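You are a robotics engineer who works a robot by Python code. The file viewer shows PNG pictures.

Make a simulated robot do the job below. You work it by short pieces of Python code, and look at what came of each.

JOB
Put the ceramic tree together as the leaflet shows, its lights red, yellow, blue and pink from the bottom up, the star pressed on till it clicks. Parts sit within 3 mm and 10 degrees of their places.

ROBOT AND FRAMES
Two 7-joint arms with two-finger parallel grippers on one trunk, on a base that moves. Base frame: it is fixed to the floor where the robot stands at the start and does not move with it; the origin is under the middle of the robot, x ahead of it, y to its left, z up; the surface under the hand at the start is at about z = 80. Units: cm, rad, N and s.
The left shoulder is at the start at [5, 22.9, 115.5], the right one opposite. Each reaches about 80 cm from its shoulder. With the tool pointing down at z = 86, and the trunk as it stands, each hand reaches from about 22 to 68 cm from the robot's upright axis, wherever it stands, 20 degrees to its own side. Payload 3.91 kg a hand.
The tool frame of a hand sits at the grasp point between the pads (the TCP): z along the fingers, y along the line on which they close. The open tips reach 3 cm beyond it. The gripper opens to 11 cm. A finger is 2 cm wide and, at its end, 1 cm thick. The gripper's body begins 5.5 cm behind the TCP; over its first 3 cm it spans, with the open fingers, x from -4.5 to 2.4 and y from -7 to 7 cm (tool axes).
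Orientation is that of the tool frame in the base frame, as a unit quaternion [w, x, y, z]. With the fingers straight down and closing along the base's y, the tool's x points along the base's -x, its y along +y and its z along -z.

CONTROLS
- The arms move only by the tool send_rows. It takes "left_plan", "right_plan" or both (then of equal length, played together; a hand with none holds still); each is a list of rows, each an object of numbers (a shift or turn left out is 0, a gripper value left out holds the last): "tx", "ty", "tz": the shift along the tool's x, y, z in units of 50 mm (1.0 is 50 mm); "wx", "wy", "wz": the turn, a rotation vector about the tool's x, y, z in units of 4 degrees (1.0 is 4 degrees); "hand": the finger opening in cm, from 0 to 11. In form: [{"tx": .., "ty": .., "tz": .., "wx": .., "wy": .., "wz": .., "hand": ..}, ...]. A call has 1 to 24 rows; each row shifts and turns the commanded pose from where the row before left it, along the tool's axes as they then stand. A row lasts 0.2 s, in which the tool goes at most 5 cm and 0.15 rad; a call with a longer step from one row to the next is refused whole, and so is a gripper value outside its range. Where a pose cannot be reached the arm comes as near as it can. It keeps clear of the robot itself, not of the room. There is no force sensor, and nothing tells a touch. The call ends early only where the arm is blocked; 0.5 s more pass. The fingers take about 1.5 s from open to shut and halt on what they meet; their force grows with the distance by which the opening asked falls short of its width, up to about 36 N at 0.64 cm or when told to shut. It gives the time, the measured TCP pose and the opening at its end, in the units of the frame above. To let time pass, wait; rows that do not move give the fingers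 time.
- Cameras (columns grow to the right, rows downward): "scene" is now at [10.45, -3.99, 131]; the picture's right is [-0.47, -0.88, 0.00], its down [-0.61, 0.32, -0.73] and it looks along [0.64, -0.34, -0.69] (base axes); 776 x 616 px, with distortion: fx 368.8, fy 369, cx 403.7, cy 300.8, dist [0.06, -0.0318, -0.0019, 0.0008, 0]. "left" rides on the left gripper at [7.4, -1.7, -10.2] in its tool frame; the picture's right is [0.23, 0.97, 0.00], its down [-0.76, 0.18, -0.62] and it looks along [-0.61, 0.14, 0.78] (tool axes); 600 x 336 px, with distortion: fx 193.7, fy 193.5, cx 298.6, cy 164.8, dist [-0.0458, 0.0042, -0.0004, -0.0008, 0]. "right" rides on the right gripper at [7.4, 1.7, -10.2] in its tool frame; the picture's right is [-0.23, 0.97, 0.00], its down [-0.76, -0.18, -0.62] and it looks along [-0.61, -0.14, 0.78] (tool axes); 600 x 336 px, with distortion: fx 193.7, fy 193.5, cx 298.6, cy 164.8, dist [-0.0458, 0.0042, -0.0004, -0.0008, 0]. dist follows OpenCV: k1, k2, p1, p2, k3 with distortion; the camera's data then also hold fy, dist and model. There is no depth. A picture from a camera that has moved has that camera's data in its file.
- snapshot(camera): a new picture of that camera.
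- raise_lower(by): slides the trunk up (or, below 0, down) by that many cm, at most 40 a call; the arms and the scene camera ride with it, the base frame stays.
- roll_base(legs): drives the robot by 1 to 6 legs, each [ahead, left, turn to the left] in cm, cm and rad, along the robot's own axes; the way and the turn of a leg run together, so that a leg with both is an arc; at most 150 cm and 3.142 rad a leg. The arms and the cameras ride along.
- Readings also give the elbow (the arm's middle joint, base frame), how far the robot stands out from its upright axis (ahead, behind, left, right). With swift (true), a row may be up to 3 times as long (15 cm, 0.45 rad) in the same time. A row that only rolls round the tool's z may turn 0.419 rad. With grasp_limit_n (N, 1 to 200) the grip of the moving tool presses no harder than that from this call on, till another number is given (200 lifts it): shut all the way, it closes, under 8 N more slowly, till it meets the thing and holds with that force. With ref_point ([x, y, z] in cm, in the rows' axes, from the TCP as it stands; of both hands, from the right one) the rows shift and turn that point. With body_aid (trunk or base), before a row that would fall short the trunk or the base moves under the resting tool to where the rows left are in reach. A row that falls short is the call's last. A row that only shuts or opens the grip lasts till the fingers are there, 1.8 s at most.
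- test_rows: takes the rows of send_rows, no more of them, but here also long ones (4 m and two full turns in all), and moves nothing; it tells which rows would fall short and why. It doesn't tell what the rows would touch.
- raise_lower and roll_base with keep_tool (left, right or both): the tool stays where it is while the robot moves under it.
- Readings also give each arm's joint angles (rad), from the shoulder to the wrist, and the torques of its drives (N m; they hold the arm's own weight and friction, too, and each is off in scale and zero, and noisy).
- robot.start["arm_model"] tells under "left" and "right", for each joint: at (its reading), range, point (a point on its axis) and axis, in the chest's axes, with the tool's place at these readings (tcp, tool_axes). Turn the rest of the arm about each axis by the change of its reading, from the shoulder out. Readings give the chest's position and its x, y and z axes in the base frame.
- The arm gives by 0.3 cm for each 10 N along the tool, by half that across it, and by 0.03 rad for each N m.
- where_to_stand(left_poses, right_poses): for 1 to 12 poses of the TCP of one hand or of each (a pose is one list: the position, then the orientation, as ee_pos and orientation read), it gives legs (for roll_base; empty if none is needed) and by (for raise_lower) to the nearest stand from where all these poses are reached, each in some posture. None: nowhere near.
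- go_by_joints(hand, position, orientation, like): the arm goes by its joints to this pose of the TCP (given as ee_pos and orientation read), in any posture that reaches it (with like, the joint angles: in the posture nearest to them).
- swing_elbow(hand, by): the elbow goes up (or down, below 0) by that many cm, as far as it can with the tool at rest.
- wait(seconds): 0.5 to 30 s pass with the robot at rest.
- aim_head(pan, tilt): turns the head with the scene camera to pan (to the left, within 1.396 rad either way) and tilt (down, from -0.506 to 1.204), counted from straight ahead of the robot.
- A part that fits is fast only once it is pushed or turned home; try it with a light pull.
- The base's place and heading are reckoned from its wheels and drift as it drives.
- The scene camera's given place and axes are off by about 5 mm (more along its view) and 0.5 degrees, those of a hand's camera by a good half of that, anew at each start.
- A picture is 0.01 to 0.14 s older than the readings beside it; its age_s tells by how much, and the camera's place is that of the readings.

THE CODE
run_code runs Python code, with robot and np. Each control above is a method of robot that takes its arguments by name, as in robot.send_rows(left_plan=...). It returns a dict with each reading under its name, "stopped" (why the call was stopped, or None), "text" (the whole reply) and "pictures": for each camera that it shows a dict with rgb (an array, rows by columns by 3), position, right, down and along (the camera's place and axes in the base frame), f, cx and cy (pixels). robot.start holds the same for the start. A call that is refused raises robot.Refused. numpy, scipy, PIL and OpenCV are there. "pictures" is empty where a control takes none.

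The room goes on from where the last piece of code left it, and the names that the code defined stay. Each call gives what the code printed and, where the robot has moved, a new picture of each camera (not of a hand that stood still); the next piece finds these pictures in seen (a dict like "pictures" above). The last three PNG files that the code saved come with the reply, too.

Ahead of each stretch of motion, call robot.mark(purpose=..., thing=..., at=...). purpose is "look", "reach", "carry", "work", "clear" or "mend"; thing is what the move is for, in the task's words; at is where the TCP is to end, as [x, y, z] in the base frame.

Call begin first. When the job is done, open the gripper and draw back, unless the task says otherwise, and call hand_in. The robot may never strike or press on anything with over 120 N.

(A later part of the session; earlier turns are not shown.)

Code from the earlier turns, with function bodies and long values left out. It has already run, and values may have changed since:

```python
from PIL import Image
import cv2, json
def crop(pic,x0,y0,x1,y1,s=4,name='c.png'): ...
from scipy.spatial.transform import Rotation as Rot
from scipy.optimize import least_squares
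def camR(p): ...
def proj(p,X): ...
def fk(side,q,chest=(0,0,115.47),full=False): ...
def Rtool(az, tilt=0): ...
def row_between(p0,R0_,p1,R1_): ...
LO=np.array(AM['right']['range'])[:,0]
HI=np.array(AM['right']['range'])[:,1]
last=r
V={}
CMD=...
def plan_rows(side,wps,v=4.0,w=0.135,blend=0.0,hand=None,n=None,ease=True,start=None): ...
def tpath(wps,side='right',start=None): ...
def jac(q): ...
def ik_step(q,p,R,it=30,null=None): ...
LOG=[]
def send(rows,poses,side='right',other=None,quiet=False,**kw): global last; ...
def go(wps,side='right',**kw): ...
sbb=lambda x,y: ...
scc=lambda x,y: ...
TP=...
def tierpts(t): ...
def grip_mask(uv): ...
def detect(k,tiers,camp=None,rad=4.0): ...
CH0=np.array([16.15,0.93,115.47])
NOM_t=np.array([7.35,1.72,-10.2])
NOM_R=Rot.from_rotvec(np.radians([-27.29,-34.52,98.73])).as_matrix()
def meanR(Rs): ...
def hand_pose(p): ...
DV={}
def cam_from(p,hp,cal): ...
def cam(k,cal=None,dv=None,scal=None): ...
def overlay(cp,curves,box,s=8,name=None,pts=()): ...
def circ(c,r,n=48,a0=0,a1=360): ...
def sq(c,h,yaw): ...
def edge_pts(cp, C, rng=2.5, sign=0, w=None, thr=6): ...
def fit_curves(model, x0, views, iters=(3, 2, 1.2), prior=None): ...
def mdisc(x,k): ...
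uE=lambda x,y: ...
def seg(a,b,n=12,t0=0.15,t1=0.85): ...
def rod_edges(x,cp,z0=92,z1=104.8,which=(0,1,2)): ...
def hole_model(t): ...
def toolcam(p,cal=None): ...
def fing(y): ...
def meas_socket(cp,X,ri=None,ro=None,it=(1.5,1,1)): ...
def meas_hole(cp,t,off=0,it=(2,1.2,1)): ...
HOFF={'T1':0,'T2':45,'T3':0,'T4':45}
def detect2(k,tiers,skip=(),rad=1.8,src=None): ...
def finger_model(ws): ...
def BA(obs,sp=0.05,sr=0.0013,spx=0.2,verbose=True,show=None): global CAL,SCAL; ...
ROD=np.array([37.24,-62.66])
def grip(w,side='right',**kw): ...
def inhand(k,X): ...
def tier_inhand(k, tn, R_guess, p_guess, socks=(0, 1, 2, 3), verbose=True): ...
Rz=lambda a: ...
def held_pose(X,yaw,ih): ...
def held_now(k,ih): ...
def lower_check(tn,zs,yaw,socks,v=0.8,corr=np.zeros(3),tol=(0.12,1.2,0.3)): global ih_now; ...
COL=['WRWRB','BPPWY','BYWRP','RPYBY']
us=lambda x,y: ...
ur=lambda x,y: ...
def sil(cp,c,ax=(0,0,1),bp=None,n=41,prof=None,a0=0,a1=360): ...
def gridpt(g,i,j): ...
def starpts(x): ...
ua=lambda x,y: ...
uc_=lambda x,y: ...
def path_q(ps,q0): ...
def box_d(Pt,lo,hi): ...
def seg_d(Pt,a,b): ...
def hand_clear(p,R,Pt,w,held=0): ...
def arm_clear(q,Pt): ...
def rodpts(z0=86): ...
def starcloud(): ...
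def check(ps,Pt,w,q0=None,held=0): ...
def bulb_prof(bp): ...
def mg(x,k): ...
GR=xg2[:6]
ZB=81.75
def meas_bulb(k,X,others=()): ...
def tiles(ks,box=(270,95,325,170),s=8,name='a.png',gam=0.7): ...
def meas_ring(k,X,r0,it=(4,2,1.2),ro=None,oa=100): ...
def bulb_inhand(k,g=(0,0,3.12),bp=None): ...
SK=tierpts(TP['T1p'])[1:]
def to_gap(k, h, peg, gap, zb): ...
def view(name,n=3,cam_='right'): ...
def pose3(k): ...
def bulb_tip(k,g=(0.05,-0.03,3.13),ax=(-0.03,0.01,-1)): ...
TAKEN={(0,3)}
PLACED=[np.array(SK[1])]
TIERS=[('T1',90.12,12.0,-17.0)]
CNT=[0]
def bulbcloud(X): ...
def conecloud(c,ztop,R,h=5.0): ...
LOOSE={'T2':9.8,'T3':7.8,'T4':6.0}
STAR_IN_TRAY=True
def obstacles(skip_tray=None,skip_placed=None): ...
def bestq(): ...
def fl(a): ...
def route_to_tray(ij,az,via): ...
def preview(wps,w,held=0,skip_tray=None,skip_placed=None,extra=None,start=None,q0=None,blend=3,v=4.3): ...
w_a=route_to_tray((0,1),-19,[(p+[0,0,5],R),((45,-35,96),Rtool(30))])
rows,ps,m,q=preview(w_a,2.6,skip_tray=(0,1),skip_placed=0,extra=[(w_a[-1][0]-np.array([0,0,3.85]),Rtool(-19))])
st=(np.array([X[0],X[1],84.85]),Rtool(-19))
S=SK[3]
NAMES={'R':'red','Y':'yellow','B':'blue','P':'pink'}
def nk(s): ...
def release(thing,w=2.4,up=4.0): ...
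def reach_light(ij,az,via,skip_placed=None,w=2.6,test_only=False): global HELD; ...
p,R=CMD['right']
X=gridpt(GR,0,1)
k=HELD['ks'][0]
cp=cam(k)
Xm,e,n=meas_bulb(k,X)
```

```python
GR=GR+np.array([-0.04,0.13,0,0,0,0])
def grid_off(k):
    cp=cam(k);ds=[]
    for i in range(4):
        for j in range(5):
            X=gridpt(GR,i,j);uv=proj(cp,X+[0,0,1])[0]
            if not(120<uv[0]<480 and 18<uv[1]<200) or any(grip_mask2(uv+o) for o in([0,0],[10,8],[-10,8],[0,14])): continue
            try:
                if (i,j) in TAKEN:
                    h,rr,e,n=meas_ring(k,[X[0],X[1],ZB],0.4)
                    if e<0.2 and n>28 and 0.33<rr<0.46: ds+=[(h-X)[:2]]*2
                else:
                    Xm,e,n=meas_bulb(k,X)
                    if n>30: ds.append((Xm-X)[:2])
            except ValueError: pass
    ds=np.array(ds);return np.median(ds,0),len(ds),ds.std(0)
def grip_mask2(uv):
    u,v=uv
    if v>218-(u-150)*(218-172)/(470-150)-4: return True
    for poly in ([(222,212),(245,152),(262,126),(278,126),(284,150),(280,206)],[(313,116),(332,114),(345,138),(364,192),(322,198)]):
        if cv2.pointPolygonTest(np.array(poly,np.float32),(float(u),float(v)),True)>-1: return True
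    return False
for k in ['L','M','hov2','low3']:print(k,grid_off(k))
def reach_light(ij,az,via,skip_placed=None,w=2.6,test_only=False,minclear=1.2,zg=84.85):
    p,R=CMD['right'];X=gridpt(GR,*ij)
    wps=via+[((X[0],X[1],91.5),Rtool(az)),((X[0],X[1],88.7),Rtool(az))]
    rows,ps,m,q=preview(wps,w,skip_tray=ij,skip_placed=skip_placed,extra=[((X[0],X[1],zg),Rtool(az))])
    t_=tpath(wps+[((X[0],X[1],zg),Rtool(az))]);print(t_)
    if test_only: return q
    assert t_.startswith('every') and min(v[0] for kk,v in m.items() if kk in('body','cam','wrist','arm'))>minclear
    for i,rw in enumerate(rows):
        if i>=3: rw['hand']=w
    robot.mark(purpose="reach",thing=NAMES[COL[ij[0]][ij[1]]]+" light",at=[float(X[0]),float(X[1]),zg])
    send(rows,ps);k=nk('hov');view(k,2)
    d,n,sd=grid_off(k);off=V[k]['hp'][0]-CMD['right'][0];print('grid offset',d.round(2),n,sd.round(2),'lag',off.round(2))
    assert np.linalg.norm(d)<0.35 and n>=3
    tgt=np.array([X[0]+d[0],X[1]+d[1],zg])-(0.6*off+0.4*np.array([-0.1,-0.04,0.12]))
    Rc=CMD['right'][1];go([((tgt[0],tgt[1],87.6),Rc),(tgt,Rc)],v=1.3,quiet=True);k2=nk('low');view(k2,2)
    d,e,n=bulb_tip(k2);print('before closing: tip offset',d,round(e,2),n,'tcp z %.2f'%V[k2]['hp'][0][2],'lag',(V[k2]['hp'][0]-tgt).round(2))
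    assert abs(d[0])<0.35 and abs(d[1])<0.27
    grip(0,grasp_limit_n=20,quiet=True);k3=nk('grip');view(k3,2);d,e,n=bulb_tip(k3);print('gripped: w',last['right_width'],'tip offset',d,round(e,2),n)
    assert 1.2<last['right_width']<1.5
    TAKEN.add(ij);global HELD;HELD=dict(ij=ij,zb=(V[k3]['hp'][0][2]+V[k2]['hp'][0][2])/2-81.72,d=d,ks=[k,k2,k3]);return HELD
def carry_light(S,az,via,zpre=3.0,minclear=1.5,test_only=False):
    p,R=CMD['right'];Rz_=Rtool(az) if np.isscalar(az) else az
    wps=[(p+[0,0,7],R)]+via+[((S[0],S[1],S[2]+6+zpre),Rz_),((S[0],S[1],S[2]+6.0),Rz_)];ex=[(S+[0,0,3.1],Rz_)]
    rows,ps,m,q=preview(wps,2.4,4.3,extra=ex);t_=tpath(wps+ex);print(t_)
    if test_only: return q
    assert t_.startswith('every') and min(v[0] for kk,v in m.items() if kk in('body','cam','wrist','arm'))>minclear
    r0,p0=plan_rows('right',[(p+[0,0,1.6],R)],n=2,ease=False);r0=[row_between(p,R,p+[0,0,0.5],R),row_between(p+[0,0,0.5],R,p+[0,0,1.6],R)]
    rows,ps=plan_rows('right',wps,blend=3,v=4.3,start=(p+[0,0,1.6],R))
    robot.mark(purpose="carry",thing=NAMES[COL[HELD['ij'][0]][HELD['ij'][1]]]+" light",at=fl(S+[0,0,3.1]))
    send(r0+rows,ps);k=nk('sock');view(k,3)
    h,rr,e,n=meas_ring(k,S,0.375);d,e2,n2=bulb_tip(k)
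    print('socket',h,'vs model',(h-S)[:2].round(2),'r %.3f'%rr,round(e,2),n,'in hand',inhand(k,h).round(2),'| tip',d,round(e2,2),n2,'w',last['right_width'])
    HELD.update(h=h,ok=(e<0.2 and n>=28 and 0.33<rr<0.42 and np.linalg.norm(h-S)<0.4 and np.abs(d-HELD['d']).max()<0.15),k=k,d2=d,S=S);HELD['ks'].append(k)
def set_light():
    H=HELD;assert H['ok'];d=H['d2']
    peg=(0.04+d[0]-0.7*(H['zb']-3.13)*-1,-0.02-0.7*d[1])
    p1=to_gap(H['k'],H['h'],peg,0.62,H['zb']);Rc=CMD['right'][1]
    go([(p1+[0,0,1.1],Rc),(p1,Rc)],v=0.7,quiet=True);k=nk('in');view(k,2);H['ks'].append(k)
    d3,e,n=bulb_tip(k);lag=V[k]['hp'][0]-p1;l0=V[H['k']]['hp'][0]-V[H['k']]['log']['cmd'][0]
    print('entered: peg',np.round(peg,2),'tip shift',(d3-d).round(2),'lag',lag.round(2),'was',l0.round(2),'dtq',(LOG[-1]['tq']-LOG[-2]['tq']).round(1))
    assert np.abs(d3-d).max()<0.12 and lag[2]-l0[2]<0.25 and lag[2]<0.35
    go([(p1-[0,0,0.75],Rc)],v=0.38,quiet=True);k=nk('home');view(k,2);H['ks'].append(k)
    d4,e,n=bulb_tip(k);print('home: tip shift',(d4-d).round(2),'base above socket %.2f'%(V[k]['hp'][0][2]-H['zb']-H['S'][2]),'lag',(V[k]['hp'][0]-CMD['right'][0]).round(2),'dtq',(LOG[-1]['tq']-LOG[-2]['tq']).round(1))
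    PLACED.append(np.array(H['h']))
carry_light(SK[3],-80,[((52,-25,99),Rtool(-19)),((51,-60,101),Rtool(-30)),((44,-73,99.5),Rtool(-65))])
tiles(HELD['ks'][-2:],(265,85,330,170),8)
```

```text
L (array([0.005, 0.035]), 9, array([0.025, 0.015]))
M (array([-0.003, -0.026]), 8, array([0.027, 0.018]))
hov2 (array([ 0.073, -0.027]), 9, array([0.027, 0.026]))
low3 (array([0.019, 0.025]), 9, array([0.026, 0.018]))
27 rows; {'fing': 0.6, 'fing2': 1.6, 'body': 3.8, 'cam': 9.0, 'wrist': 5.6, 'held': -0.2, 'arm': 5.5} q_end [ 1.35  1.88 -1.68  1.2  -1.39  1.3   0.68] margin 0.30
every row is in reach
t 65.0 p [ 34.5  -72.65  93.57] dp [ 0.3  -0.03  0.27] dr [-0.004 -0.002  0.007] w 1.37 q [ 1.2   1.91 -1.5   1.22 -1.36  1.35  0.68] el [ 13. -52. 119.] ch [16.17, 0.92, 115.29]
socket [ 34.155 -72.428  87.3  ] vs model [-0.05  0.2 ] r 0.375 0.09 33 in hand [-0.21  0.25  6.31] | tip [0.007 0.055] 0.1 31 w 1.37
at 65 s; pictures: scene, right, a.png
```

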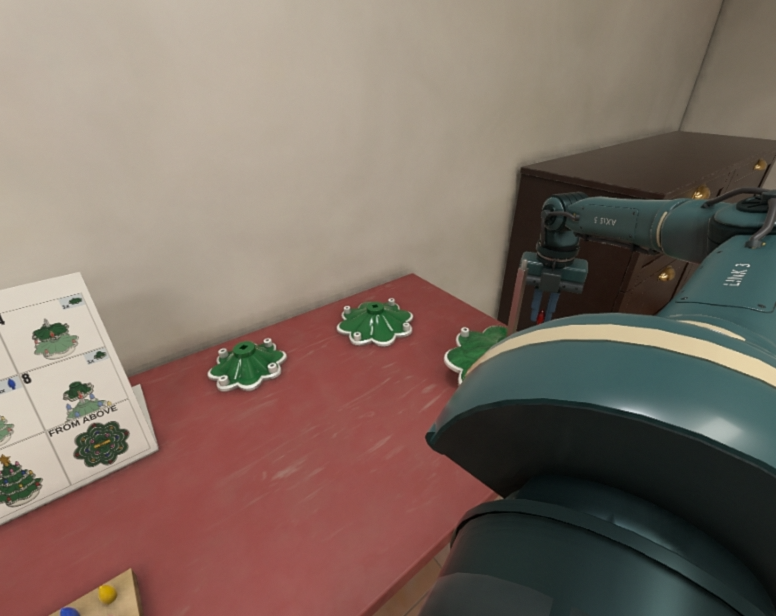

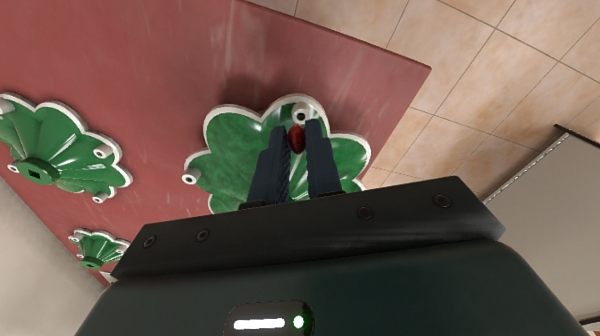

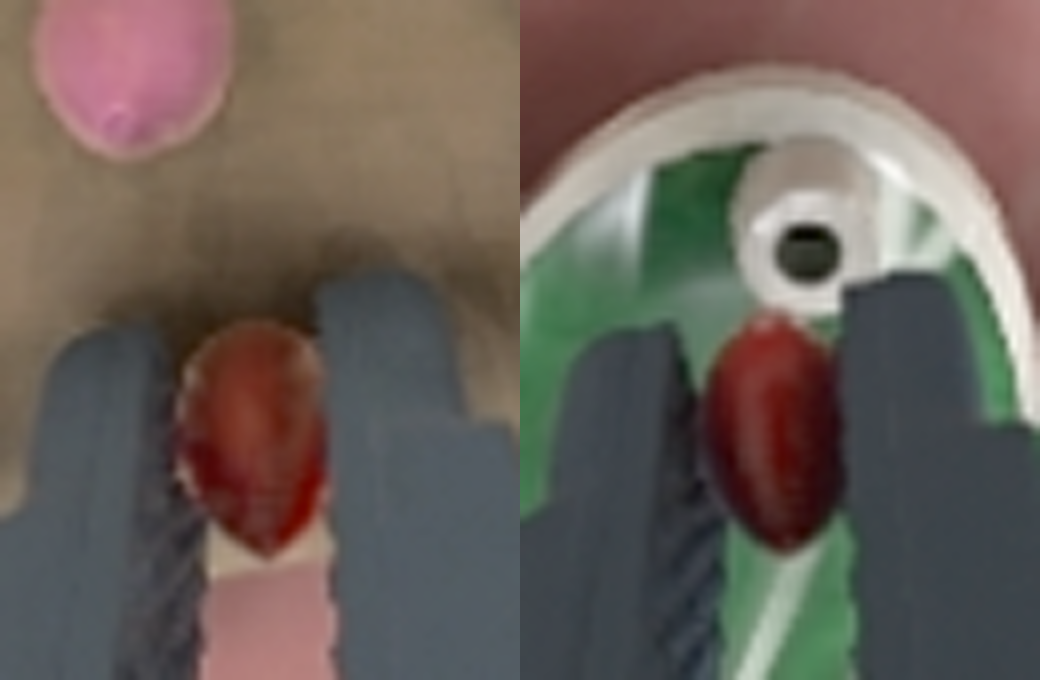

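```python
def tierpts(t):
    a=np.radians(t[5]+90*np.arange(4));X=np.vstack([t[:3],np.c_[t[0]+t[3]*np.cos(a),t[1]+t[3]*np.sin(a),np.full(4,t[4])]])
    if len(t)>6: X=(X-t[:3]+[0,0,1])@Rot.from_rotvec([t[6],t[7],0]).as_matrix().T+t[:3]-[0,0,1]
    return X
def see_sockets(k,tn,occupied=(),closed=True,hole=False):
    cp=dict(cam(k),mask=False);out=[]
    X=tierpts(np.array(TP[tn]))
    for j in range(0 if hole else 1,5):
        if j-1 in occupied: continue
        dep=(X[j]-cp['position'])@camR(cp)[:,2];uv=proj(cp,X[j])[0];sz=cp['f']/max(dep,.1)
        if dep<3 or sz<4.5 or not(8<uv[0]<592 and 8<uv[1]<330) or (grip_mask2 if closed else grip_mask)(uv+[0,3]):continue
        try:
            if j==0:
                x,u,e,n=meas_hole(cp,TP[tn],HOFF[tn[:2]]);ok=e<0.2 and n>24 and 0.58<x[0]<0.68
            else:
                h,rr,e,n=meas_ring(k,X[j],0.375,(3,1.5,1));u=proj(cp,h)[0];ok=e<0.17 and n>=29 and 0.33<rr<0.42
        except ValueError: continue
        if ok: out.append((k,tn,j,u))
    return out
def fit_tier(tn,ob,prior,sd,sp=0.06,sr=0.0015,verbose=True):
    ks=sorted({o[0] for o in ob});prior=np.array(prior,float)
    def f(x):
        X={t:tierpts(np.array(TP[t])) for t in {o[1] for o in ob}};X[tn]=tierpts(x[:8]);r_=[]
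        for i,k in enumerate(ks):
            cp=cam(k,dv=x[8+6*i:14+6*i]);oo=[o for o in ob if o[0]==k]
            r_.append(((proj(cp,[X[o[1]][o[2]] for o in oo])-np.array([o[3] for o in oo]))/np.array([[0.15 if o[1]==tn else 0.4] for o in oo])).ravel())
        dv=x[8:].reshape(-1,6)
        return np.r_[np.concatenate(r_),(x[:8]-prior)/sd,(dv[:,:3]/sp).ravel(),(dv[:,3:]/sr).ravel()]
    r=least_squares(f,np.r_[prior,np.zeros(6*len(ks))],loss='soft_l1',f_scale=2);TP[tn]=r.x[:8]
    dvs={k:r.x[8+6*i:14+6*i] for i,k in enumerate(ks)}
    if verbose: print(tn,TP[tn][:6],'tilt',np.degrees(TP[tn][6:]).round(2),'max res %.1f'%np.abs(r.fun).max(),'n',len(ob),'dv last',dvs[ob[-1][0]].round(3))
    return dvs
ob1=see_sockets('K','T1p',closed=False)+see_sockets('P','T1p')
for k in 'QR': ob1+=see_sockets(k,'T1p',(1,))
k=HELD['k'];ob1+=see_sockets(k,'T2',hole=True)+see_sockets(k,'T1p',(1,))
print([o[:3] for o in ob1]);pose3(k)
PRI1=[37.25,-62.65,90.12,10.43,87.3,-17.0,0,0];SD=np.array([0.06,0.06,0.001,0.015,0.07,2,0.01,0.01])
dvs=fit_tier('T1p',ob1,PRI1,SD);print(tierpts(TP['T1p']))
```

```text
[('K', 'T1p', 1), ('K', 'T1p', 2), ('P', 'T1p', 1), ('P', 'T1p', 2), ('Q', 'T1p', 1), ('R', 'T1p', 1), ('sock5', 'T2', 0), ('sock5', 'T2', 1), ('sock5', 'T2', 3), ('sock5', 'T1p', 1), ('sock5', 'T1p', 4)]
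sock5 read [ 0.3  -0.03  0.27] cam [0.21 0.22 0.26] fk [ 0.18 -0.02  0.41]
T1p [ 37.26  -62.631  90.12   10.436  87.378 -16.978] tilt [-0.19  0.12] max res 1.7 n 11 dv last [ 0.056 -0.104 -0.057 -0.001  0.001 -0.001]
[[ 37.262 -62.627  90.12 ]
 [ 47.237 -65.684  87.367]
 [ 40.304 -52.655  87.339]
 [ 27.275 -59.589  87.389]
 [ 34.209 -72.617  87.417]]
at 65 s; pictures: none, as the robot has not moved
```

```python
def to_gap(k,h,peg,gap,zb):
    pos,R=V[k]['hp'];d=DV.get(k,np.zeros(6));pos=pos+d[:3];R=Rot.from_rotvec(d[3:]).as_matrix()@R
    off=pos-V[k]['log']['cmd'][0]
    return np.array(h)+[0,0,gap]-R@np.array([peg[0],peg[1],zb])-(0.7*off+0.3*np.array([0.08,-0.07,0.15]))
DV[k]=dvs[k];HELD['h']=HELD['S']=tierpts(TP['T1p'])[4];print(HELD['ok'],inhand(k,HELD['h']),HELD['zb'])
set_light();tiles(HELD['ks'][-3:],(265,85,330,170),7)
```

```text
True [-0.129  0.259  6.139] 3.1225907928569967
entered: peg [ 0.04 -0.06] tip shift [-0.01 -0.  ] lag [0.14 0.02 0.29] was [0.23 0.06 0.31] dtq [ 0.2  0.1 -0.3 -0.7  0.2 -0.  -0.1]
home: tip shift [-0.02  0.01] base above socket 0.07 lag [ 0.13 -0.01  0.42] dtq [-0.6  0.1 -0.9  0.7 -0.1  0.   0.1]
at 67 s; pictures: scene, right, a.png
```

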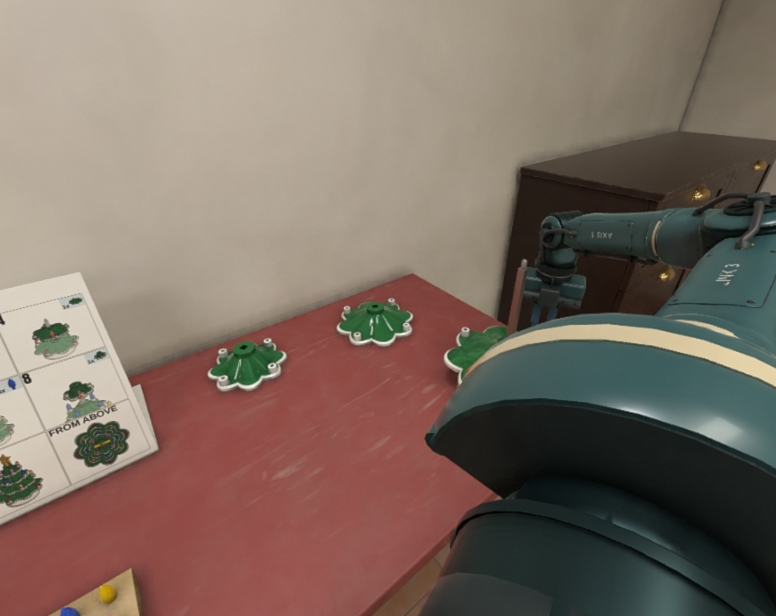

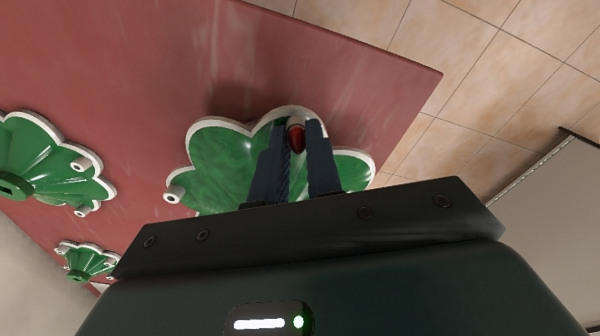

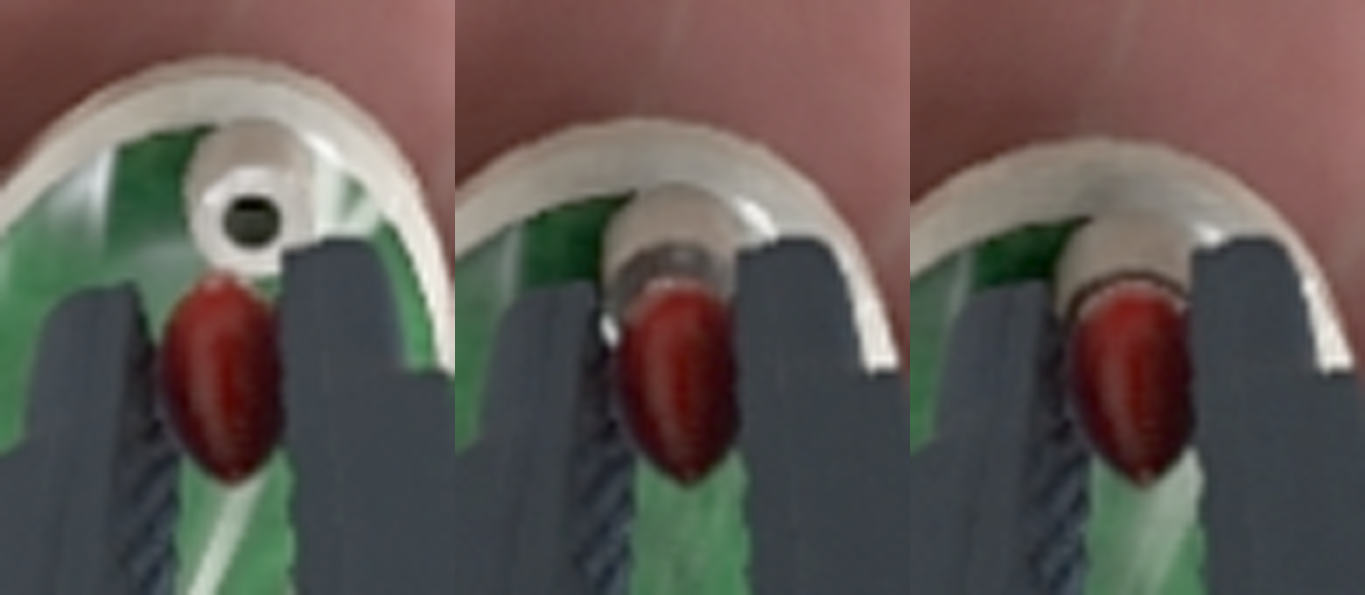

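```python
TOB={'T1p':ob1};TPRI={'T1p':PRI1};OCC={'T1p':[1,3]}
def refine_socket(tn,j):
    H=HELD;k=H['k'];TOB[tn]=TOB[tn][-14:]+[o for t in LOOSE if t!='T4' for o in see_sockets(k,t,hole=True)]+see_sockets(k,tn,OCC[tn])
    TOB[tn]=[o for o in TOB[tn] if o[1]==tn or o[1] in LOOSE]
    assert any(o[0]==k and o[1]==tn and o[2]==j+1 for o in TOB[tn])
    dvs=fit_tier(tn,TOB[tn],TPRI[tn],SD);DV[k]=dvs[k];S=tierpts(TP[tn])[j+1]
    h,rr,e,n=meas_ring(k,S,0.375,(2,1.2,1));H['h']=H['S']=h;print('socket',h,'in hand',inhand(k,h).round(2));OCC[tn].append(j)
krel=release('red light');p,R=CMD['right']
reach_light((2,3),-19,[(p+[0,0,6],R),((44,-73,99.5),Rtool(-65)),((51,-60,100.5),Rtool(-30)),((55,-20,97),Rtool(-19))],skip_placed=1)
carry_light(SK[0],-19,[((55,-22,97),Rtool(-19)),((50,-56,98.5),Rtool(-19))],zpre=3.5)
refine_socket('T1p',0)
tiles([krel]+HELD['ks'][1:],(265,85,330,170),5)
```

```text
released: tip shift (array([-0.065, -0.058]), 0.09933068212720238, 33)
25 rows; {'fing': 0.6, 'fing2': 0.7, 'body': 3.9, 'cam': 8.8, 'wrist': 5.5, 'arm': 6.0} q_end [ 1.18  0.24 -1.44  1.55 -1.95  1.59  1.61] margin 0.24
every row is in reach
t 73.6 p [60.08  0.7  88.9 ] dp [0.11 0.01 0.2 ] dr [ 0.     0.002 -0.   ] w 2.54 q [ 1.23  0.24 -1.38  1.59 -1.9   1.68  1.63] el [ 50. -27. 105.] ch [16.16, 0.93, 115.31]
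grid offset [ 0.   -0.04] 9 [0.02 0.03] lag [0.06 0.05 0.28]
before closing: tip offset [ 0.164 -0.108] 0.22 32 tcp z 84.83 lag [-0.13  0.02  0.2 ]
gripped: w 1.38 tip offset [ 0.117 -0.029] 0.15 33
20 rows; {'fing': 0.8, 'fing2': 1.5, 'body': 5.0, 'cam': 9.8, 'wrist': 5.6, 'held': -0.4, 'arm': 0.8} q_end [ 1.06  1.65 -1.32  1.28 -1.46  1.33 -0.05] margin 0.24
every row is in reach
Traceback (most recent call last):
  File "code58", line 11, in <module>
    carry_light(SK[0],-19,[((55,-22,97),Rtool(-19)),((50,-56,98.5),Rtool(-19))],zpre=3.5)
    ~~~~~~~~~~~^^^^^^^^^^^^^^^^^^^^^^^^^^^^^^^^^^^^^^^^^^^^^^^^^^^^^^^^^^^^^^^^^^^^^^^^^^
  File "code55", line 50, in carry_light
    assert t_.startswith('every') and min(v[0] for kk,v in m.items() if kk in('body','cam','wrist','arm'))>minclear
           ^^^^^^^^^^^^^^^^^^^^^^^^^^^^^^^^^^^^^^^^^^^^^^^^^^^^^^^^^^^^^^^^^^^^^^^^^^^^^^^^^^^^^^^^^^^^^^^^^^^^^^^^
AssertionError
at 76 s; pictures: scene, right
```

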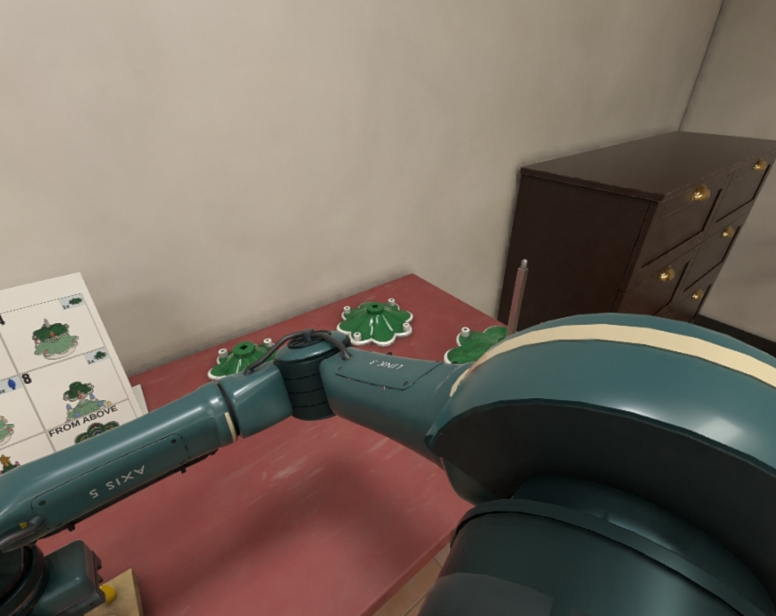

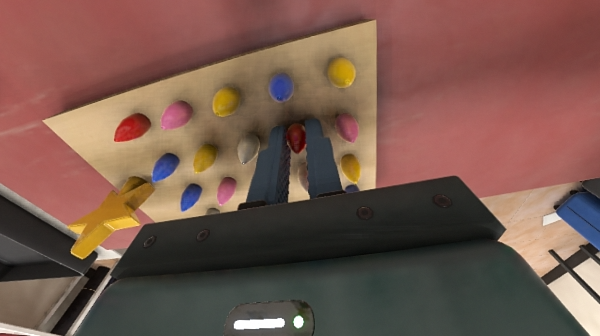

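```python
S=tierpts(TP['T1p'])[1];Pt=obstacles()
def swivel_to(q,p,R,ez):
    q,e=ik_step(np.array(q,float),np.array(p,float),R,100)
    for i in range(400):
        _,_,J,pts_=jac(q);nv=np.linalg.svd(J)[2][-1];d=(fk('right',q+0.01*nv,CH0,True)[2][3][2]-pts_[3][2])/0.01
        err=ez-pts_[3][2]
        if abs(err)<0.1:break
        q,e=ik_step(q+nv*np.clip(err/d,-0.05,0.05),np.array(p,float),R)
    return q
pre=(S+[0,0,12.0],Rtool(-19));qb=np.array([1.06,1.65,-1.32,1.28,-1.46,1.33,-0.05])
p,R=CMD['right'];qs0=path_q([(p+[0,0,z],R) for z in range(1,10)],bestq())[-1]
for ez in (118,121,124,127):
    q=swivel_to(qb,*pre,ez);qe=path_q([(S+[0,0,z],pre[1]) for z in np.linspace(12,3.1,10)],q)[-1]
    J_=[qs0+(q-qs0)*s for s in np.linspace(0,1,60)];m={}
    for qq in J_:
        pp,RR=fk('right',qq,CH0);d=hand_clear(pp,RR,Pt,1.4,4.3);d['arm']=arm_clear(qq,Pt)
        for kk,v in d.items(): m[kk]=min(m.get(kk,99),round(float(v),1))
    print(ez,q.round(2),'final arm clr %.1f'%arm_clear(qe,Pt),m,[fk('right',J_[i],CH0)[0].round(0).tolist() for i in (10,25,40,50)])
for dz in (8,12,16):
    q=swivel_to(qs0,p+[0,0,9],R,fk('right',qs0,CH0,True)[2][3][2]+dz);print(dz,q.round(2))
    preview([((55,-22,97),Rtool(-19)),((50,-56,98.5),Rtool(-19)),(S+[0,0,9.5],Rtool(-19)),(S+[0,0,3.1],Rtool(-19))],2.4,4.3,start=(p+[0,0,9],R),q0=q)
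```

```text
118 [ 0.9   1.7  -0.92  1.3  -1.49  1.58 -0.04] final arm clr 1.1 {'fing': 4.7, 'fing2': 7.4, 'body': 5.4, 'cam': 11.8, 'wrist': 6.7, 'held': 2.9, 'arm': 5.2} [[64.0, -10.0, 91.0], [65.0, -28.0, 89.0], [60.0, -46.0, 90.0], [54.0, -57.0, 94.0]]
121 [ 0.45  1.78 -0.62  1.3  -1.35  1.47 -0.06] final arm clr 1.5 {'fing': 2.4, 'fing2': 4.2, 'body': 5.4, 'cam': 8.9, 'wrist': 6.6, 'held': 2.0, 'arm': 3.3} [[63.0, -10.0, 90.0], [62.0, -28.0, 85.0], [56.0, -47.0, 86.0], [51.0, -58.0, 91.0]]
124 [ 0.21  1.87 -0.53  1.3  -1.19  1.36 -0.09] final arm clr 2.0 {'fing': -0.0, 'fing2': 1.3, 'body': 2.8, 'cam': 5.9, 'wrist': 5.9, 'held': -0.0, 'arm': 2.0} [[62.0, -10.0, 88.0], [60.0, -29.0, 83.0], [53.0, -48.0, 84.0], [49.0, -59.0, 90.0]]
127 [ 0.03  1.98 -0.53  1.3  -1.02  1.25 -0.15] final arm clr 2.7 {'fing': -0.4, 'fing2': -0.7, 'body': -0.1, 'cam': 3.9, 'wrist': 4.8, 'held': -0.6, 'arm': 0.6} [[61.0, -10.0, 87.0], [57.0, -29.0, 80.0], [50.0, -49.0, 82.0], [47.0, -60.0, 90.0]]
8 [ 1.58  0.26 -1.68  1.62 -1.56  1.47  1.69]
19 rows; {'fing': 0.9, 'fing2': 3.6, 'body': 5.0, 'cam': 13.5, 'wrist': 5.6, 'held': -0.4, 'arm': 0.5} q_end [ 1.62  1.65 -1.82  1.28 -1.52  1.38 -0.04] margin 0.36
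12 [ 1.73  0.24 -1.85  1.62 -1.43  1.32  1.67]
19 rows; {'fing': 0.9, 'fing2': 3.6, 'body': 5.0, 'cam': 13.5, 'wrist': 5.6, 'held': -0.4, 'arm': 0.2} q_end [ 1.92  1.66 -2.08  1.28 -1.56  1.41 -0.04] margin 0.33
16 [ 1.87  0.18 -2.03  1.62 -1.27  1.17  1.64]
19 rows; {'fing': 0.9, 'fing2': 3.6, 'body': 5.0, 'cam': 13.5, 'wrist': 5.6, 'held': -0.4, 'arm': -0.3} q_end [ 2.3   1.7  -2.38  1.28 -1.63  1.47 -0.04] margin 0.18
at 76 s; pictures: none, as the robot has not moved
```

```python
view('sN',2,'scene')
def arm_overlay(k,box,s):
    cp=cam(k);pts_=fk('right',V[k]['log']['q'],CH0,True)[2];a,b=pts_[3],pts_[5];d=(b-a)/np.linalg.norm(b-a);cv=[(seg(a,b,20,0,1),(255,0,0))]
    for r_,c in((3,(255,255,0)),(4,(0,255,255))):
        ax=seg(a,b,20,0,1);n=np.cross(d,ax-cp['position']);n/=np.linalg.norm(n,axis=1,keepdims=True);cv+=[(ax+r_*n,c),(ax-r_*n,c)]
    return overlay(cp,cv,box,s,pts=[(b-d*10.6,(255,0,255))])
Image.fromarray(arm_overlay('sF',(380,190,700,380),4)).save('a.png');Image.fromarray(arm_overlay('sN',(0,320,340,600),3)).save('b.png')
CHsave=CH0.copy()
for dz in (5,8,11):
    CH=CHsave+[0,0,dz];CH0=CH;q0,e=ik_step(np.array(bestq()),p+[0,0,dz],R)
    print('trunk',dz);_,_,_,q=preview([((55,-22,97),Rtool(-19)),((50,-56,98.5),Rtool(-19)),(S+[0,0,9.5],Rtool(-19)),(S+[0,0,3.1],Rtool(-19))],2.4,4.3,start=(p+[0,0,dz],R),q0=q0)
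    X=gridpt(GR,3,0);preview([(S+[0,0,9.5],Rtool(-19)),((50,-56,98.5),Rtool(-19)),((55,-22,97),Rtool(-19)),((X[0],X[1],91.5),Rtool(-40)),((X[0],X[1],84.85),Rtool(-40))],2.4,start=(S+[0,0,3.1],Rtool(-19)),q0=q,skip_tray=(3,0))
CH0=CHsave;CH=CHsave
for ez in (122,126):
    q=swivel_to(qb,*pre,ez);qe=path_q([(S+[0,0,z],pre[1]) for z in np.linspace(12,3.1,10)],q)[-1];print('elbow',ez,arm_clear(qe,Pt))
    _,_,_,q=preview([(S+[0,0,9.5],Rtool(-19)),((50,-56,98.5),Rtool(-19)),((55,-22,97),Rtool(-19)),((X[0],X[1],91.5),Rtool(-40)),((X[0],X[1],84.85),Rtool(-40))],2.4,start=(S+[0,0,3.1],Rtool(-19)),q0=qe,skip_tray=(3,0));print(fk('right',q,CH0,True)[2][3])
```

```text
trunk 5
19 rows; {'fing': 0.9, 'fing2': 3.6, 'body': 5.0, 'cam': 13.5, 'wrist': 5.6, 'held': -0.4, 'arm': 2.1} q_end [ 1.02  1.6  -1.42  1.23 -1.41  1.19 -0.07] margin 0.36
23 rows; {'fing': 0.6, 'fing2': 0.6, 'body': 2.2, 'cam': 9.3, 'wrist': 5.6, 'arm': 2.9} q_end [ 1.17 -0.21 -1.44  0.77 -2.    1.43  1.67] margin 0.20
trunk 8
19 rows; {'fing': 0.9, 'fing2': 3.6, 'body': 5.0, 'cam': 13.5, 'wrist': 5.6, 'held': -0.4, 'arm': 2.7} q_end [ 0.97  1.56 -1.46  1.19 -1.38  1.12 -0.08] margin 0.39
23 rows; {'fing': 0.6, 'fing2': 0.6, 'body': 2.2, 'cam': 9.3, 'wrist': 5.6, 'arm': 3.5} q_end [ 1.12 -0.25 -1.45  0.66 -2.02  1.37  1.62] margin 0.15
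trunk 11
19 rows; {'fing': 0.9, 'fing2': 3.6, 'body': 5.0, 'cam': 13.5, 'wrist': 5.6, 'held': -0.4, 'arm': 3.3} q_end [ 0.92  1.51 -1.49  1.13 -1.34  1.04 -0.11] margin 0.41
23 rows; {'fing': 0.6, 'fing2': 0.6, 'body': 2.2, 'cam': 9.3, 'wrist': 5.6, 'arm': 4.1} q_end [ 1.08 -0.31 -1.45  0.5  -2.04  1.29  1.55] margin 0.09
elbow 122 1.6710338101244098
23 rows; {'fing': 0.6, 'fing2': 0.6, 'body': 2.2, 'cam': 9.3, 'wrist': 5.6, 'arm': 2.6} q_end [ 1.06 -0.23 -1.04  0.88 -2.37  1.69  1.62] margin -0.14
[ 47.653 -13.271 101.81 ]
elbow 126 2.456164309342663
23 rows; {'fing': 0.6, 'fing2': 0.6, 'body': 2.2, 'cam': 9.3, 'wrist': 5.6, 'arm': 3.4} q_end [-1.41  3.49  0.67  0.88 -0.74  1.01  1.61] margin -0.93
[ 49.694 -10.105 118.49 ]
at 76 s; pictures: a.png, b.png
```

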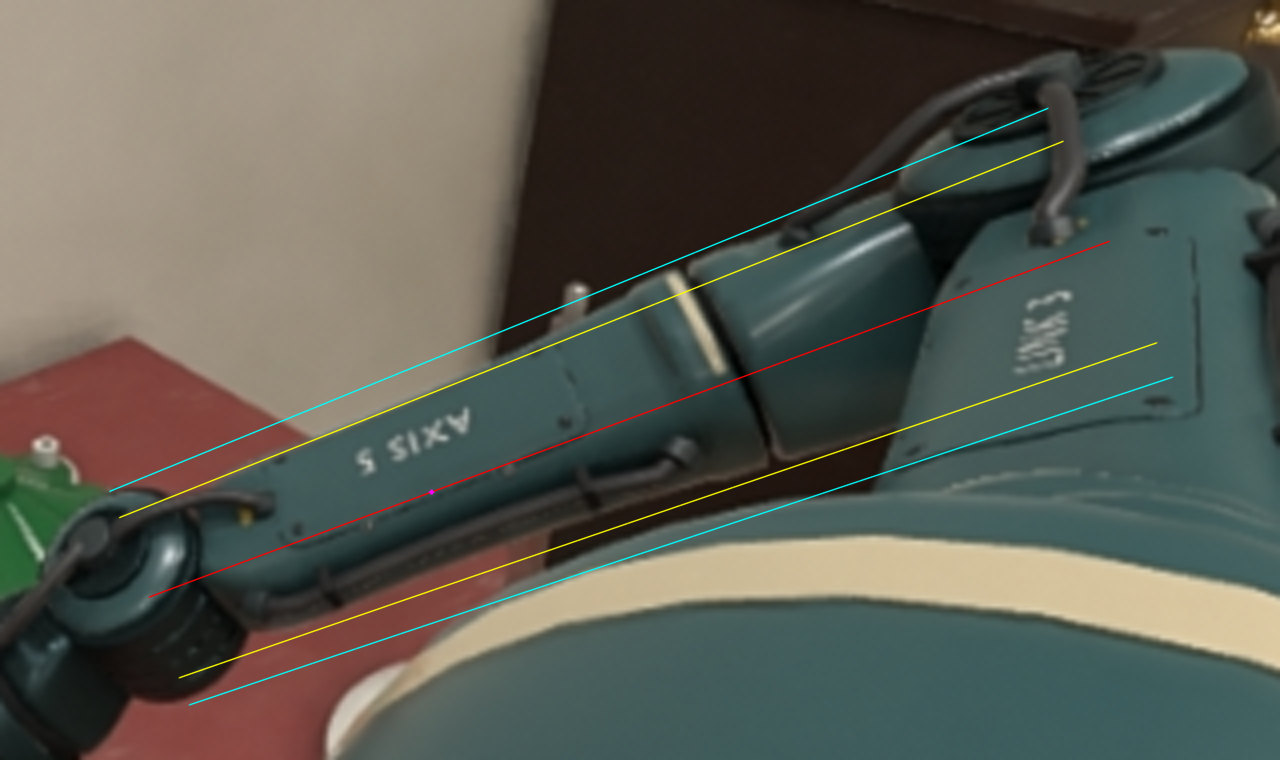

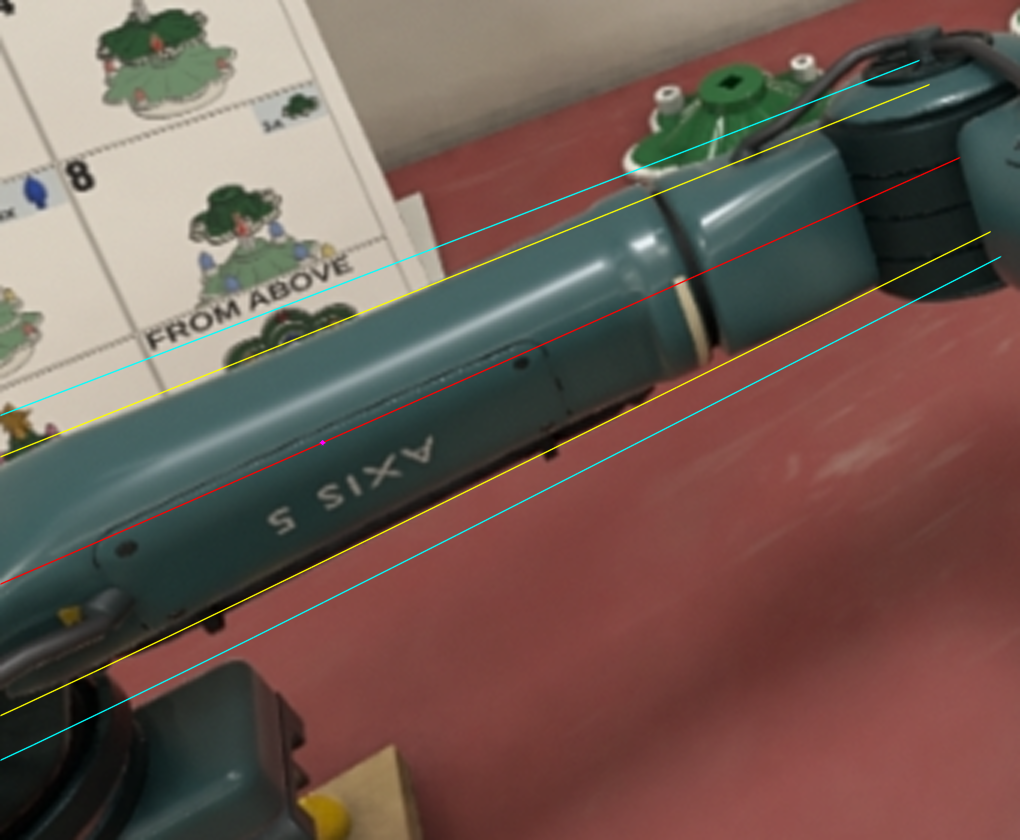

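```python
def arm_clear(q,Pt):
    pts_=fk('right',q,CH0,True)[2];return min((seg_d(Pt,pts_[3],pts_[5])-3.3).min(),(seg_d(Pt,pts_[1],pts_[3])-6).min())
carry_light(S,-19,[((55,-22,97),Rtool(-19)),((50,-56,98.5),Rtool(-19))],zpre=3.5,minclear=1.2)
refine_socket('T1p',0)
qe=path_q([(CMD['right'][0]-[0,0,z],CMD['right'][1]) for z in (1,2,3)],bestq())[-1];print('final arm clearance',arm_clear(qe,rodpts()))
view('sO',2,'scene');crop(V['sO'],430,170,700,350,4,'b.png')
tiles([krel]+HELD['ks'][1:],(265,85,330,170),5)
```

```text
20 rows; {'fing': 0.8, 'fing2': 1.5, 'body': 5.0, 'cam': 9.8, 'wrist': 5.6, 'held': -0.4, 'arm': 1.6} q_end [ 1.06  1.65 -1.32  1.28 -1.46  1.34 -0.05] margin 0.24
every row is in reach
t 80.7 p [ 47.38 -65.83  93.68] dp [ 0.14 -0.15  0.31] dr [-0.002 -0.002  0.002] w 1.37 q [ 1.02  1.68 -1.18  1.3  -1.48  1.44 -0.04] el [ 20. -53. 116.] ch [16.16, 0.94, 114.88]
socket [ 47.117 -65.826  87.367] vs model [-0.12 -0.14] r 0.370 0.1 33 in hand [-0.2   0.09  6.41] | tip [0.11 0.02] 0.09 33 w 1.37
T1p [ 37.245 -62.647  90.12   10.434  87.379 -16.991] tilt [-0.19  0.1 ] max res 2.0 n 12 dv last [ 0.093  0.12  -0.008  0.    -0.    -0.   ]
socket [ 47.216 -65.706  87.371] in hand [-0.19  0.1   6.39]
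final arm clearance 1.5636616068423947
at 81 s; pictures: scene, right, b.png, a.png
```

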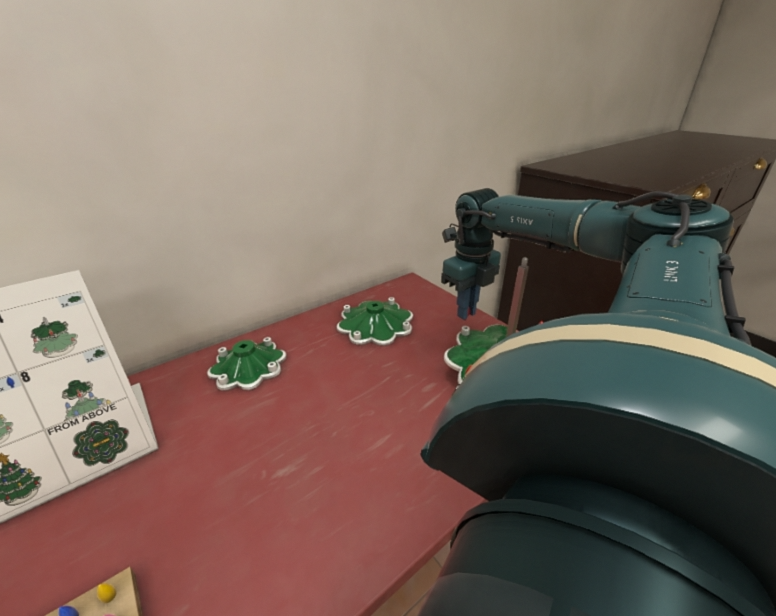

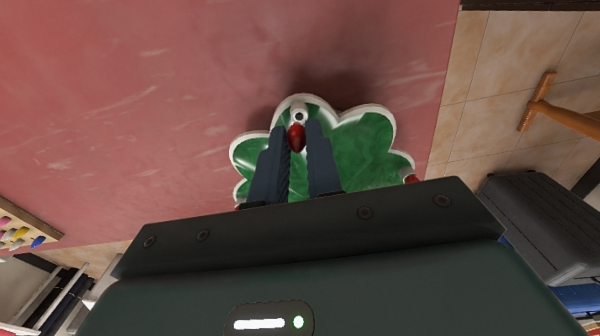

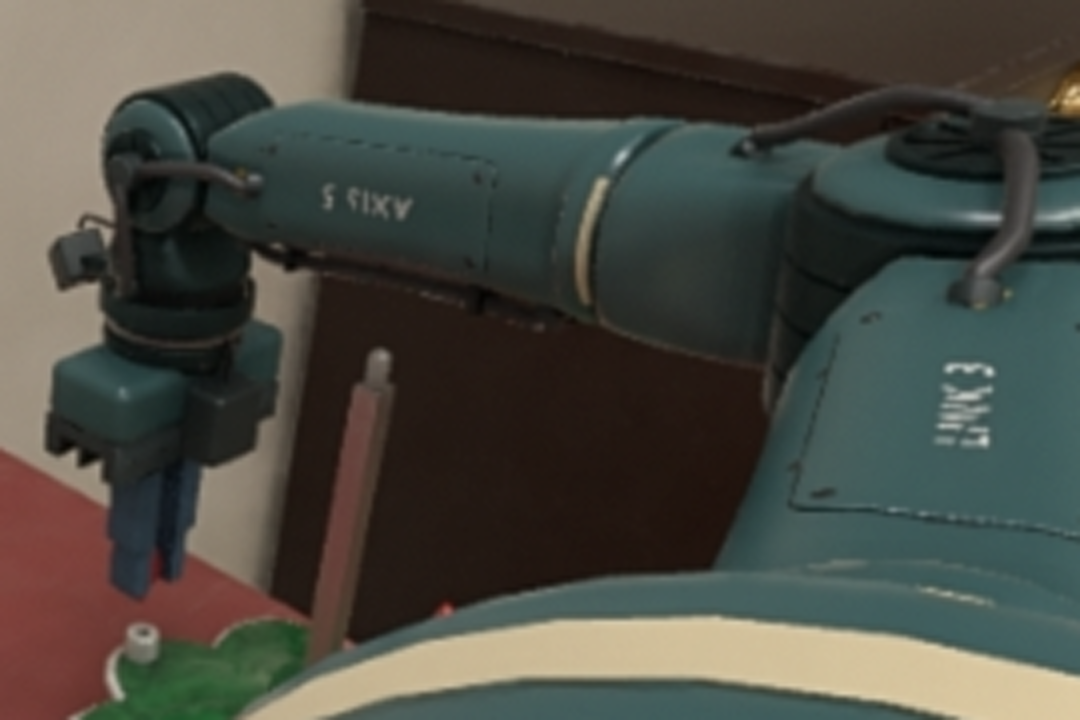

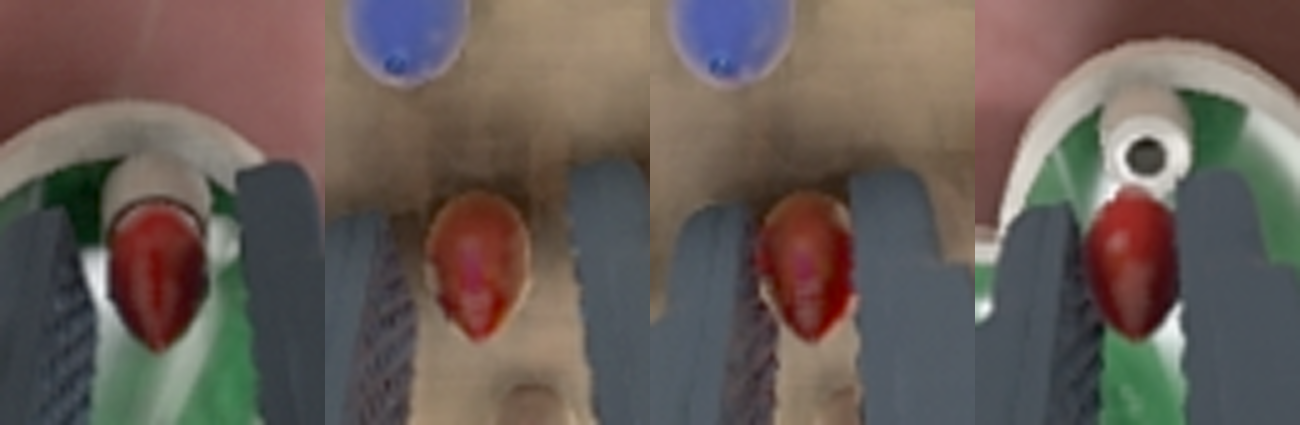

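```python
def hand_pose(p):
    l=p['log'];Rc=camR(p)@NOM_R.T;pc=p['position']-Rc@NOM_t
    pf,Rf=fk('right',l['q'],np.array([16.2,0.96,l['ch'][2]]))
    return (l['p']+pc+pf)/3,meanR([l['R'],Rc,Rf])
for kk,p_ in V.items():
    if p_['f']<200 and 'hp' in p_ and kk not in('r1','A','B','C','E','F'): p_['hp']=hand_pose(p_)
CH=CH0=np.array([16.2,0.96,114.9])
print([(kk,round(V[kk]['log']['ch'][2],2),round(V[kk]['hp'][0][2]-V[kk]['log']['cmd'][0][2],2)) for kk in list(V)[-16:] if 'hp' in V[kk]])
HELD['zb']=(V[HELD['ks'][1]]['hp'][0][2]+V[HELD['ks'][2]]['hp'][0][2])/2-81.72
OCC['T1p']=[1,3];TOB['T1p']=[o for o in TOB['T1p'] if o[0]!=HELD['k']];DV.pop(HELD['k']);refine_socket('T1p',0);print(HELD['zb'])
set_light();tiles(HELD['ks'][-3:],(265,85,330,170),7)
view('sO',2,'scene');crop(V['sO'],430,170,700,350,4,'b.png')
```

```text
[('Q', np.float64(115.39), np.float64(0.15)), ('R', np.float64(115.39), np.float64(0.2)), ('rel1', np.float64(115.39), np.float64(0.19)), ('hov2', np.float64(115.57), np.float64(0.03)), ('low3', np.float64(115.56), np.float64(0.14)), ('grip4', np.float64(115.57), np.float64(0.08)), ('sock5', np.float64(115.29), np.float64(0.25)), ('in6', np.float64(115.29), np.float64(0.23)), ('home7', np.float64(115.29), np.float64(0.36)), ('rel8', np.float64(115.28), np.float64(0.28)), ('hov9', np.float64(115.31), np.float64(0.23)), ('low10', np.float64(115.31), np.float64(0.14)), ('grip11', np.float64(115.31), np.float64(0.16)), ('sock12', np.float64(114.88), np.float64(0.21))]
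T1p [ 37.268 -62.642  90.12   10.437  87.37  -16.975] tilt [-0.17  0.16] max res 2.6 n 12 dv last [ 0.042  0.156  0.007  0.    -0.    -0.   ]
socket [ 47.243 -65.699  87.351] in hand [-0.12  0.11  6.23]
3.0630499904592057
entered: peg [ 0.1  -0.03] tip shift [ 0. -0.] lag [0.16 0.09 0.19] was [ 0.11 -0.09  0.21] dtq [-0.  -0.1  0.  -0.1 -0.  -0.   0. ]
home: tip shift [-0.   -0.01] base above socket -0.08 lag [0.19 0.04 0.24] dtq [-0.7 -0.1 -0.9 -0.3 -0.  -0.  -0. ]
at 83 s; pictures: scene, right, a.png, b.png
```

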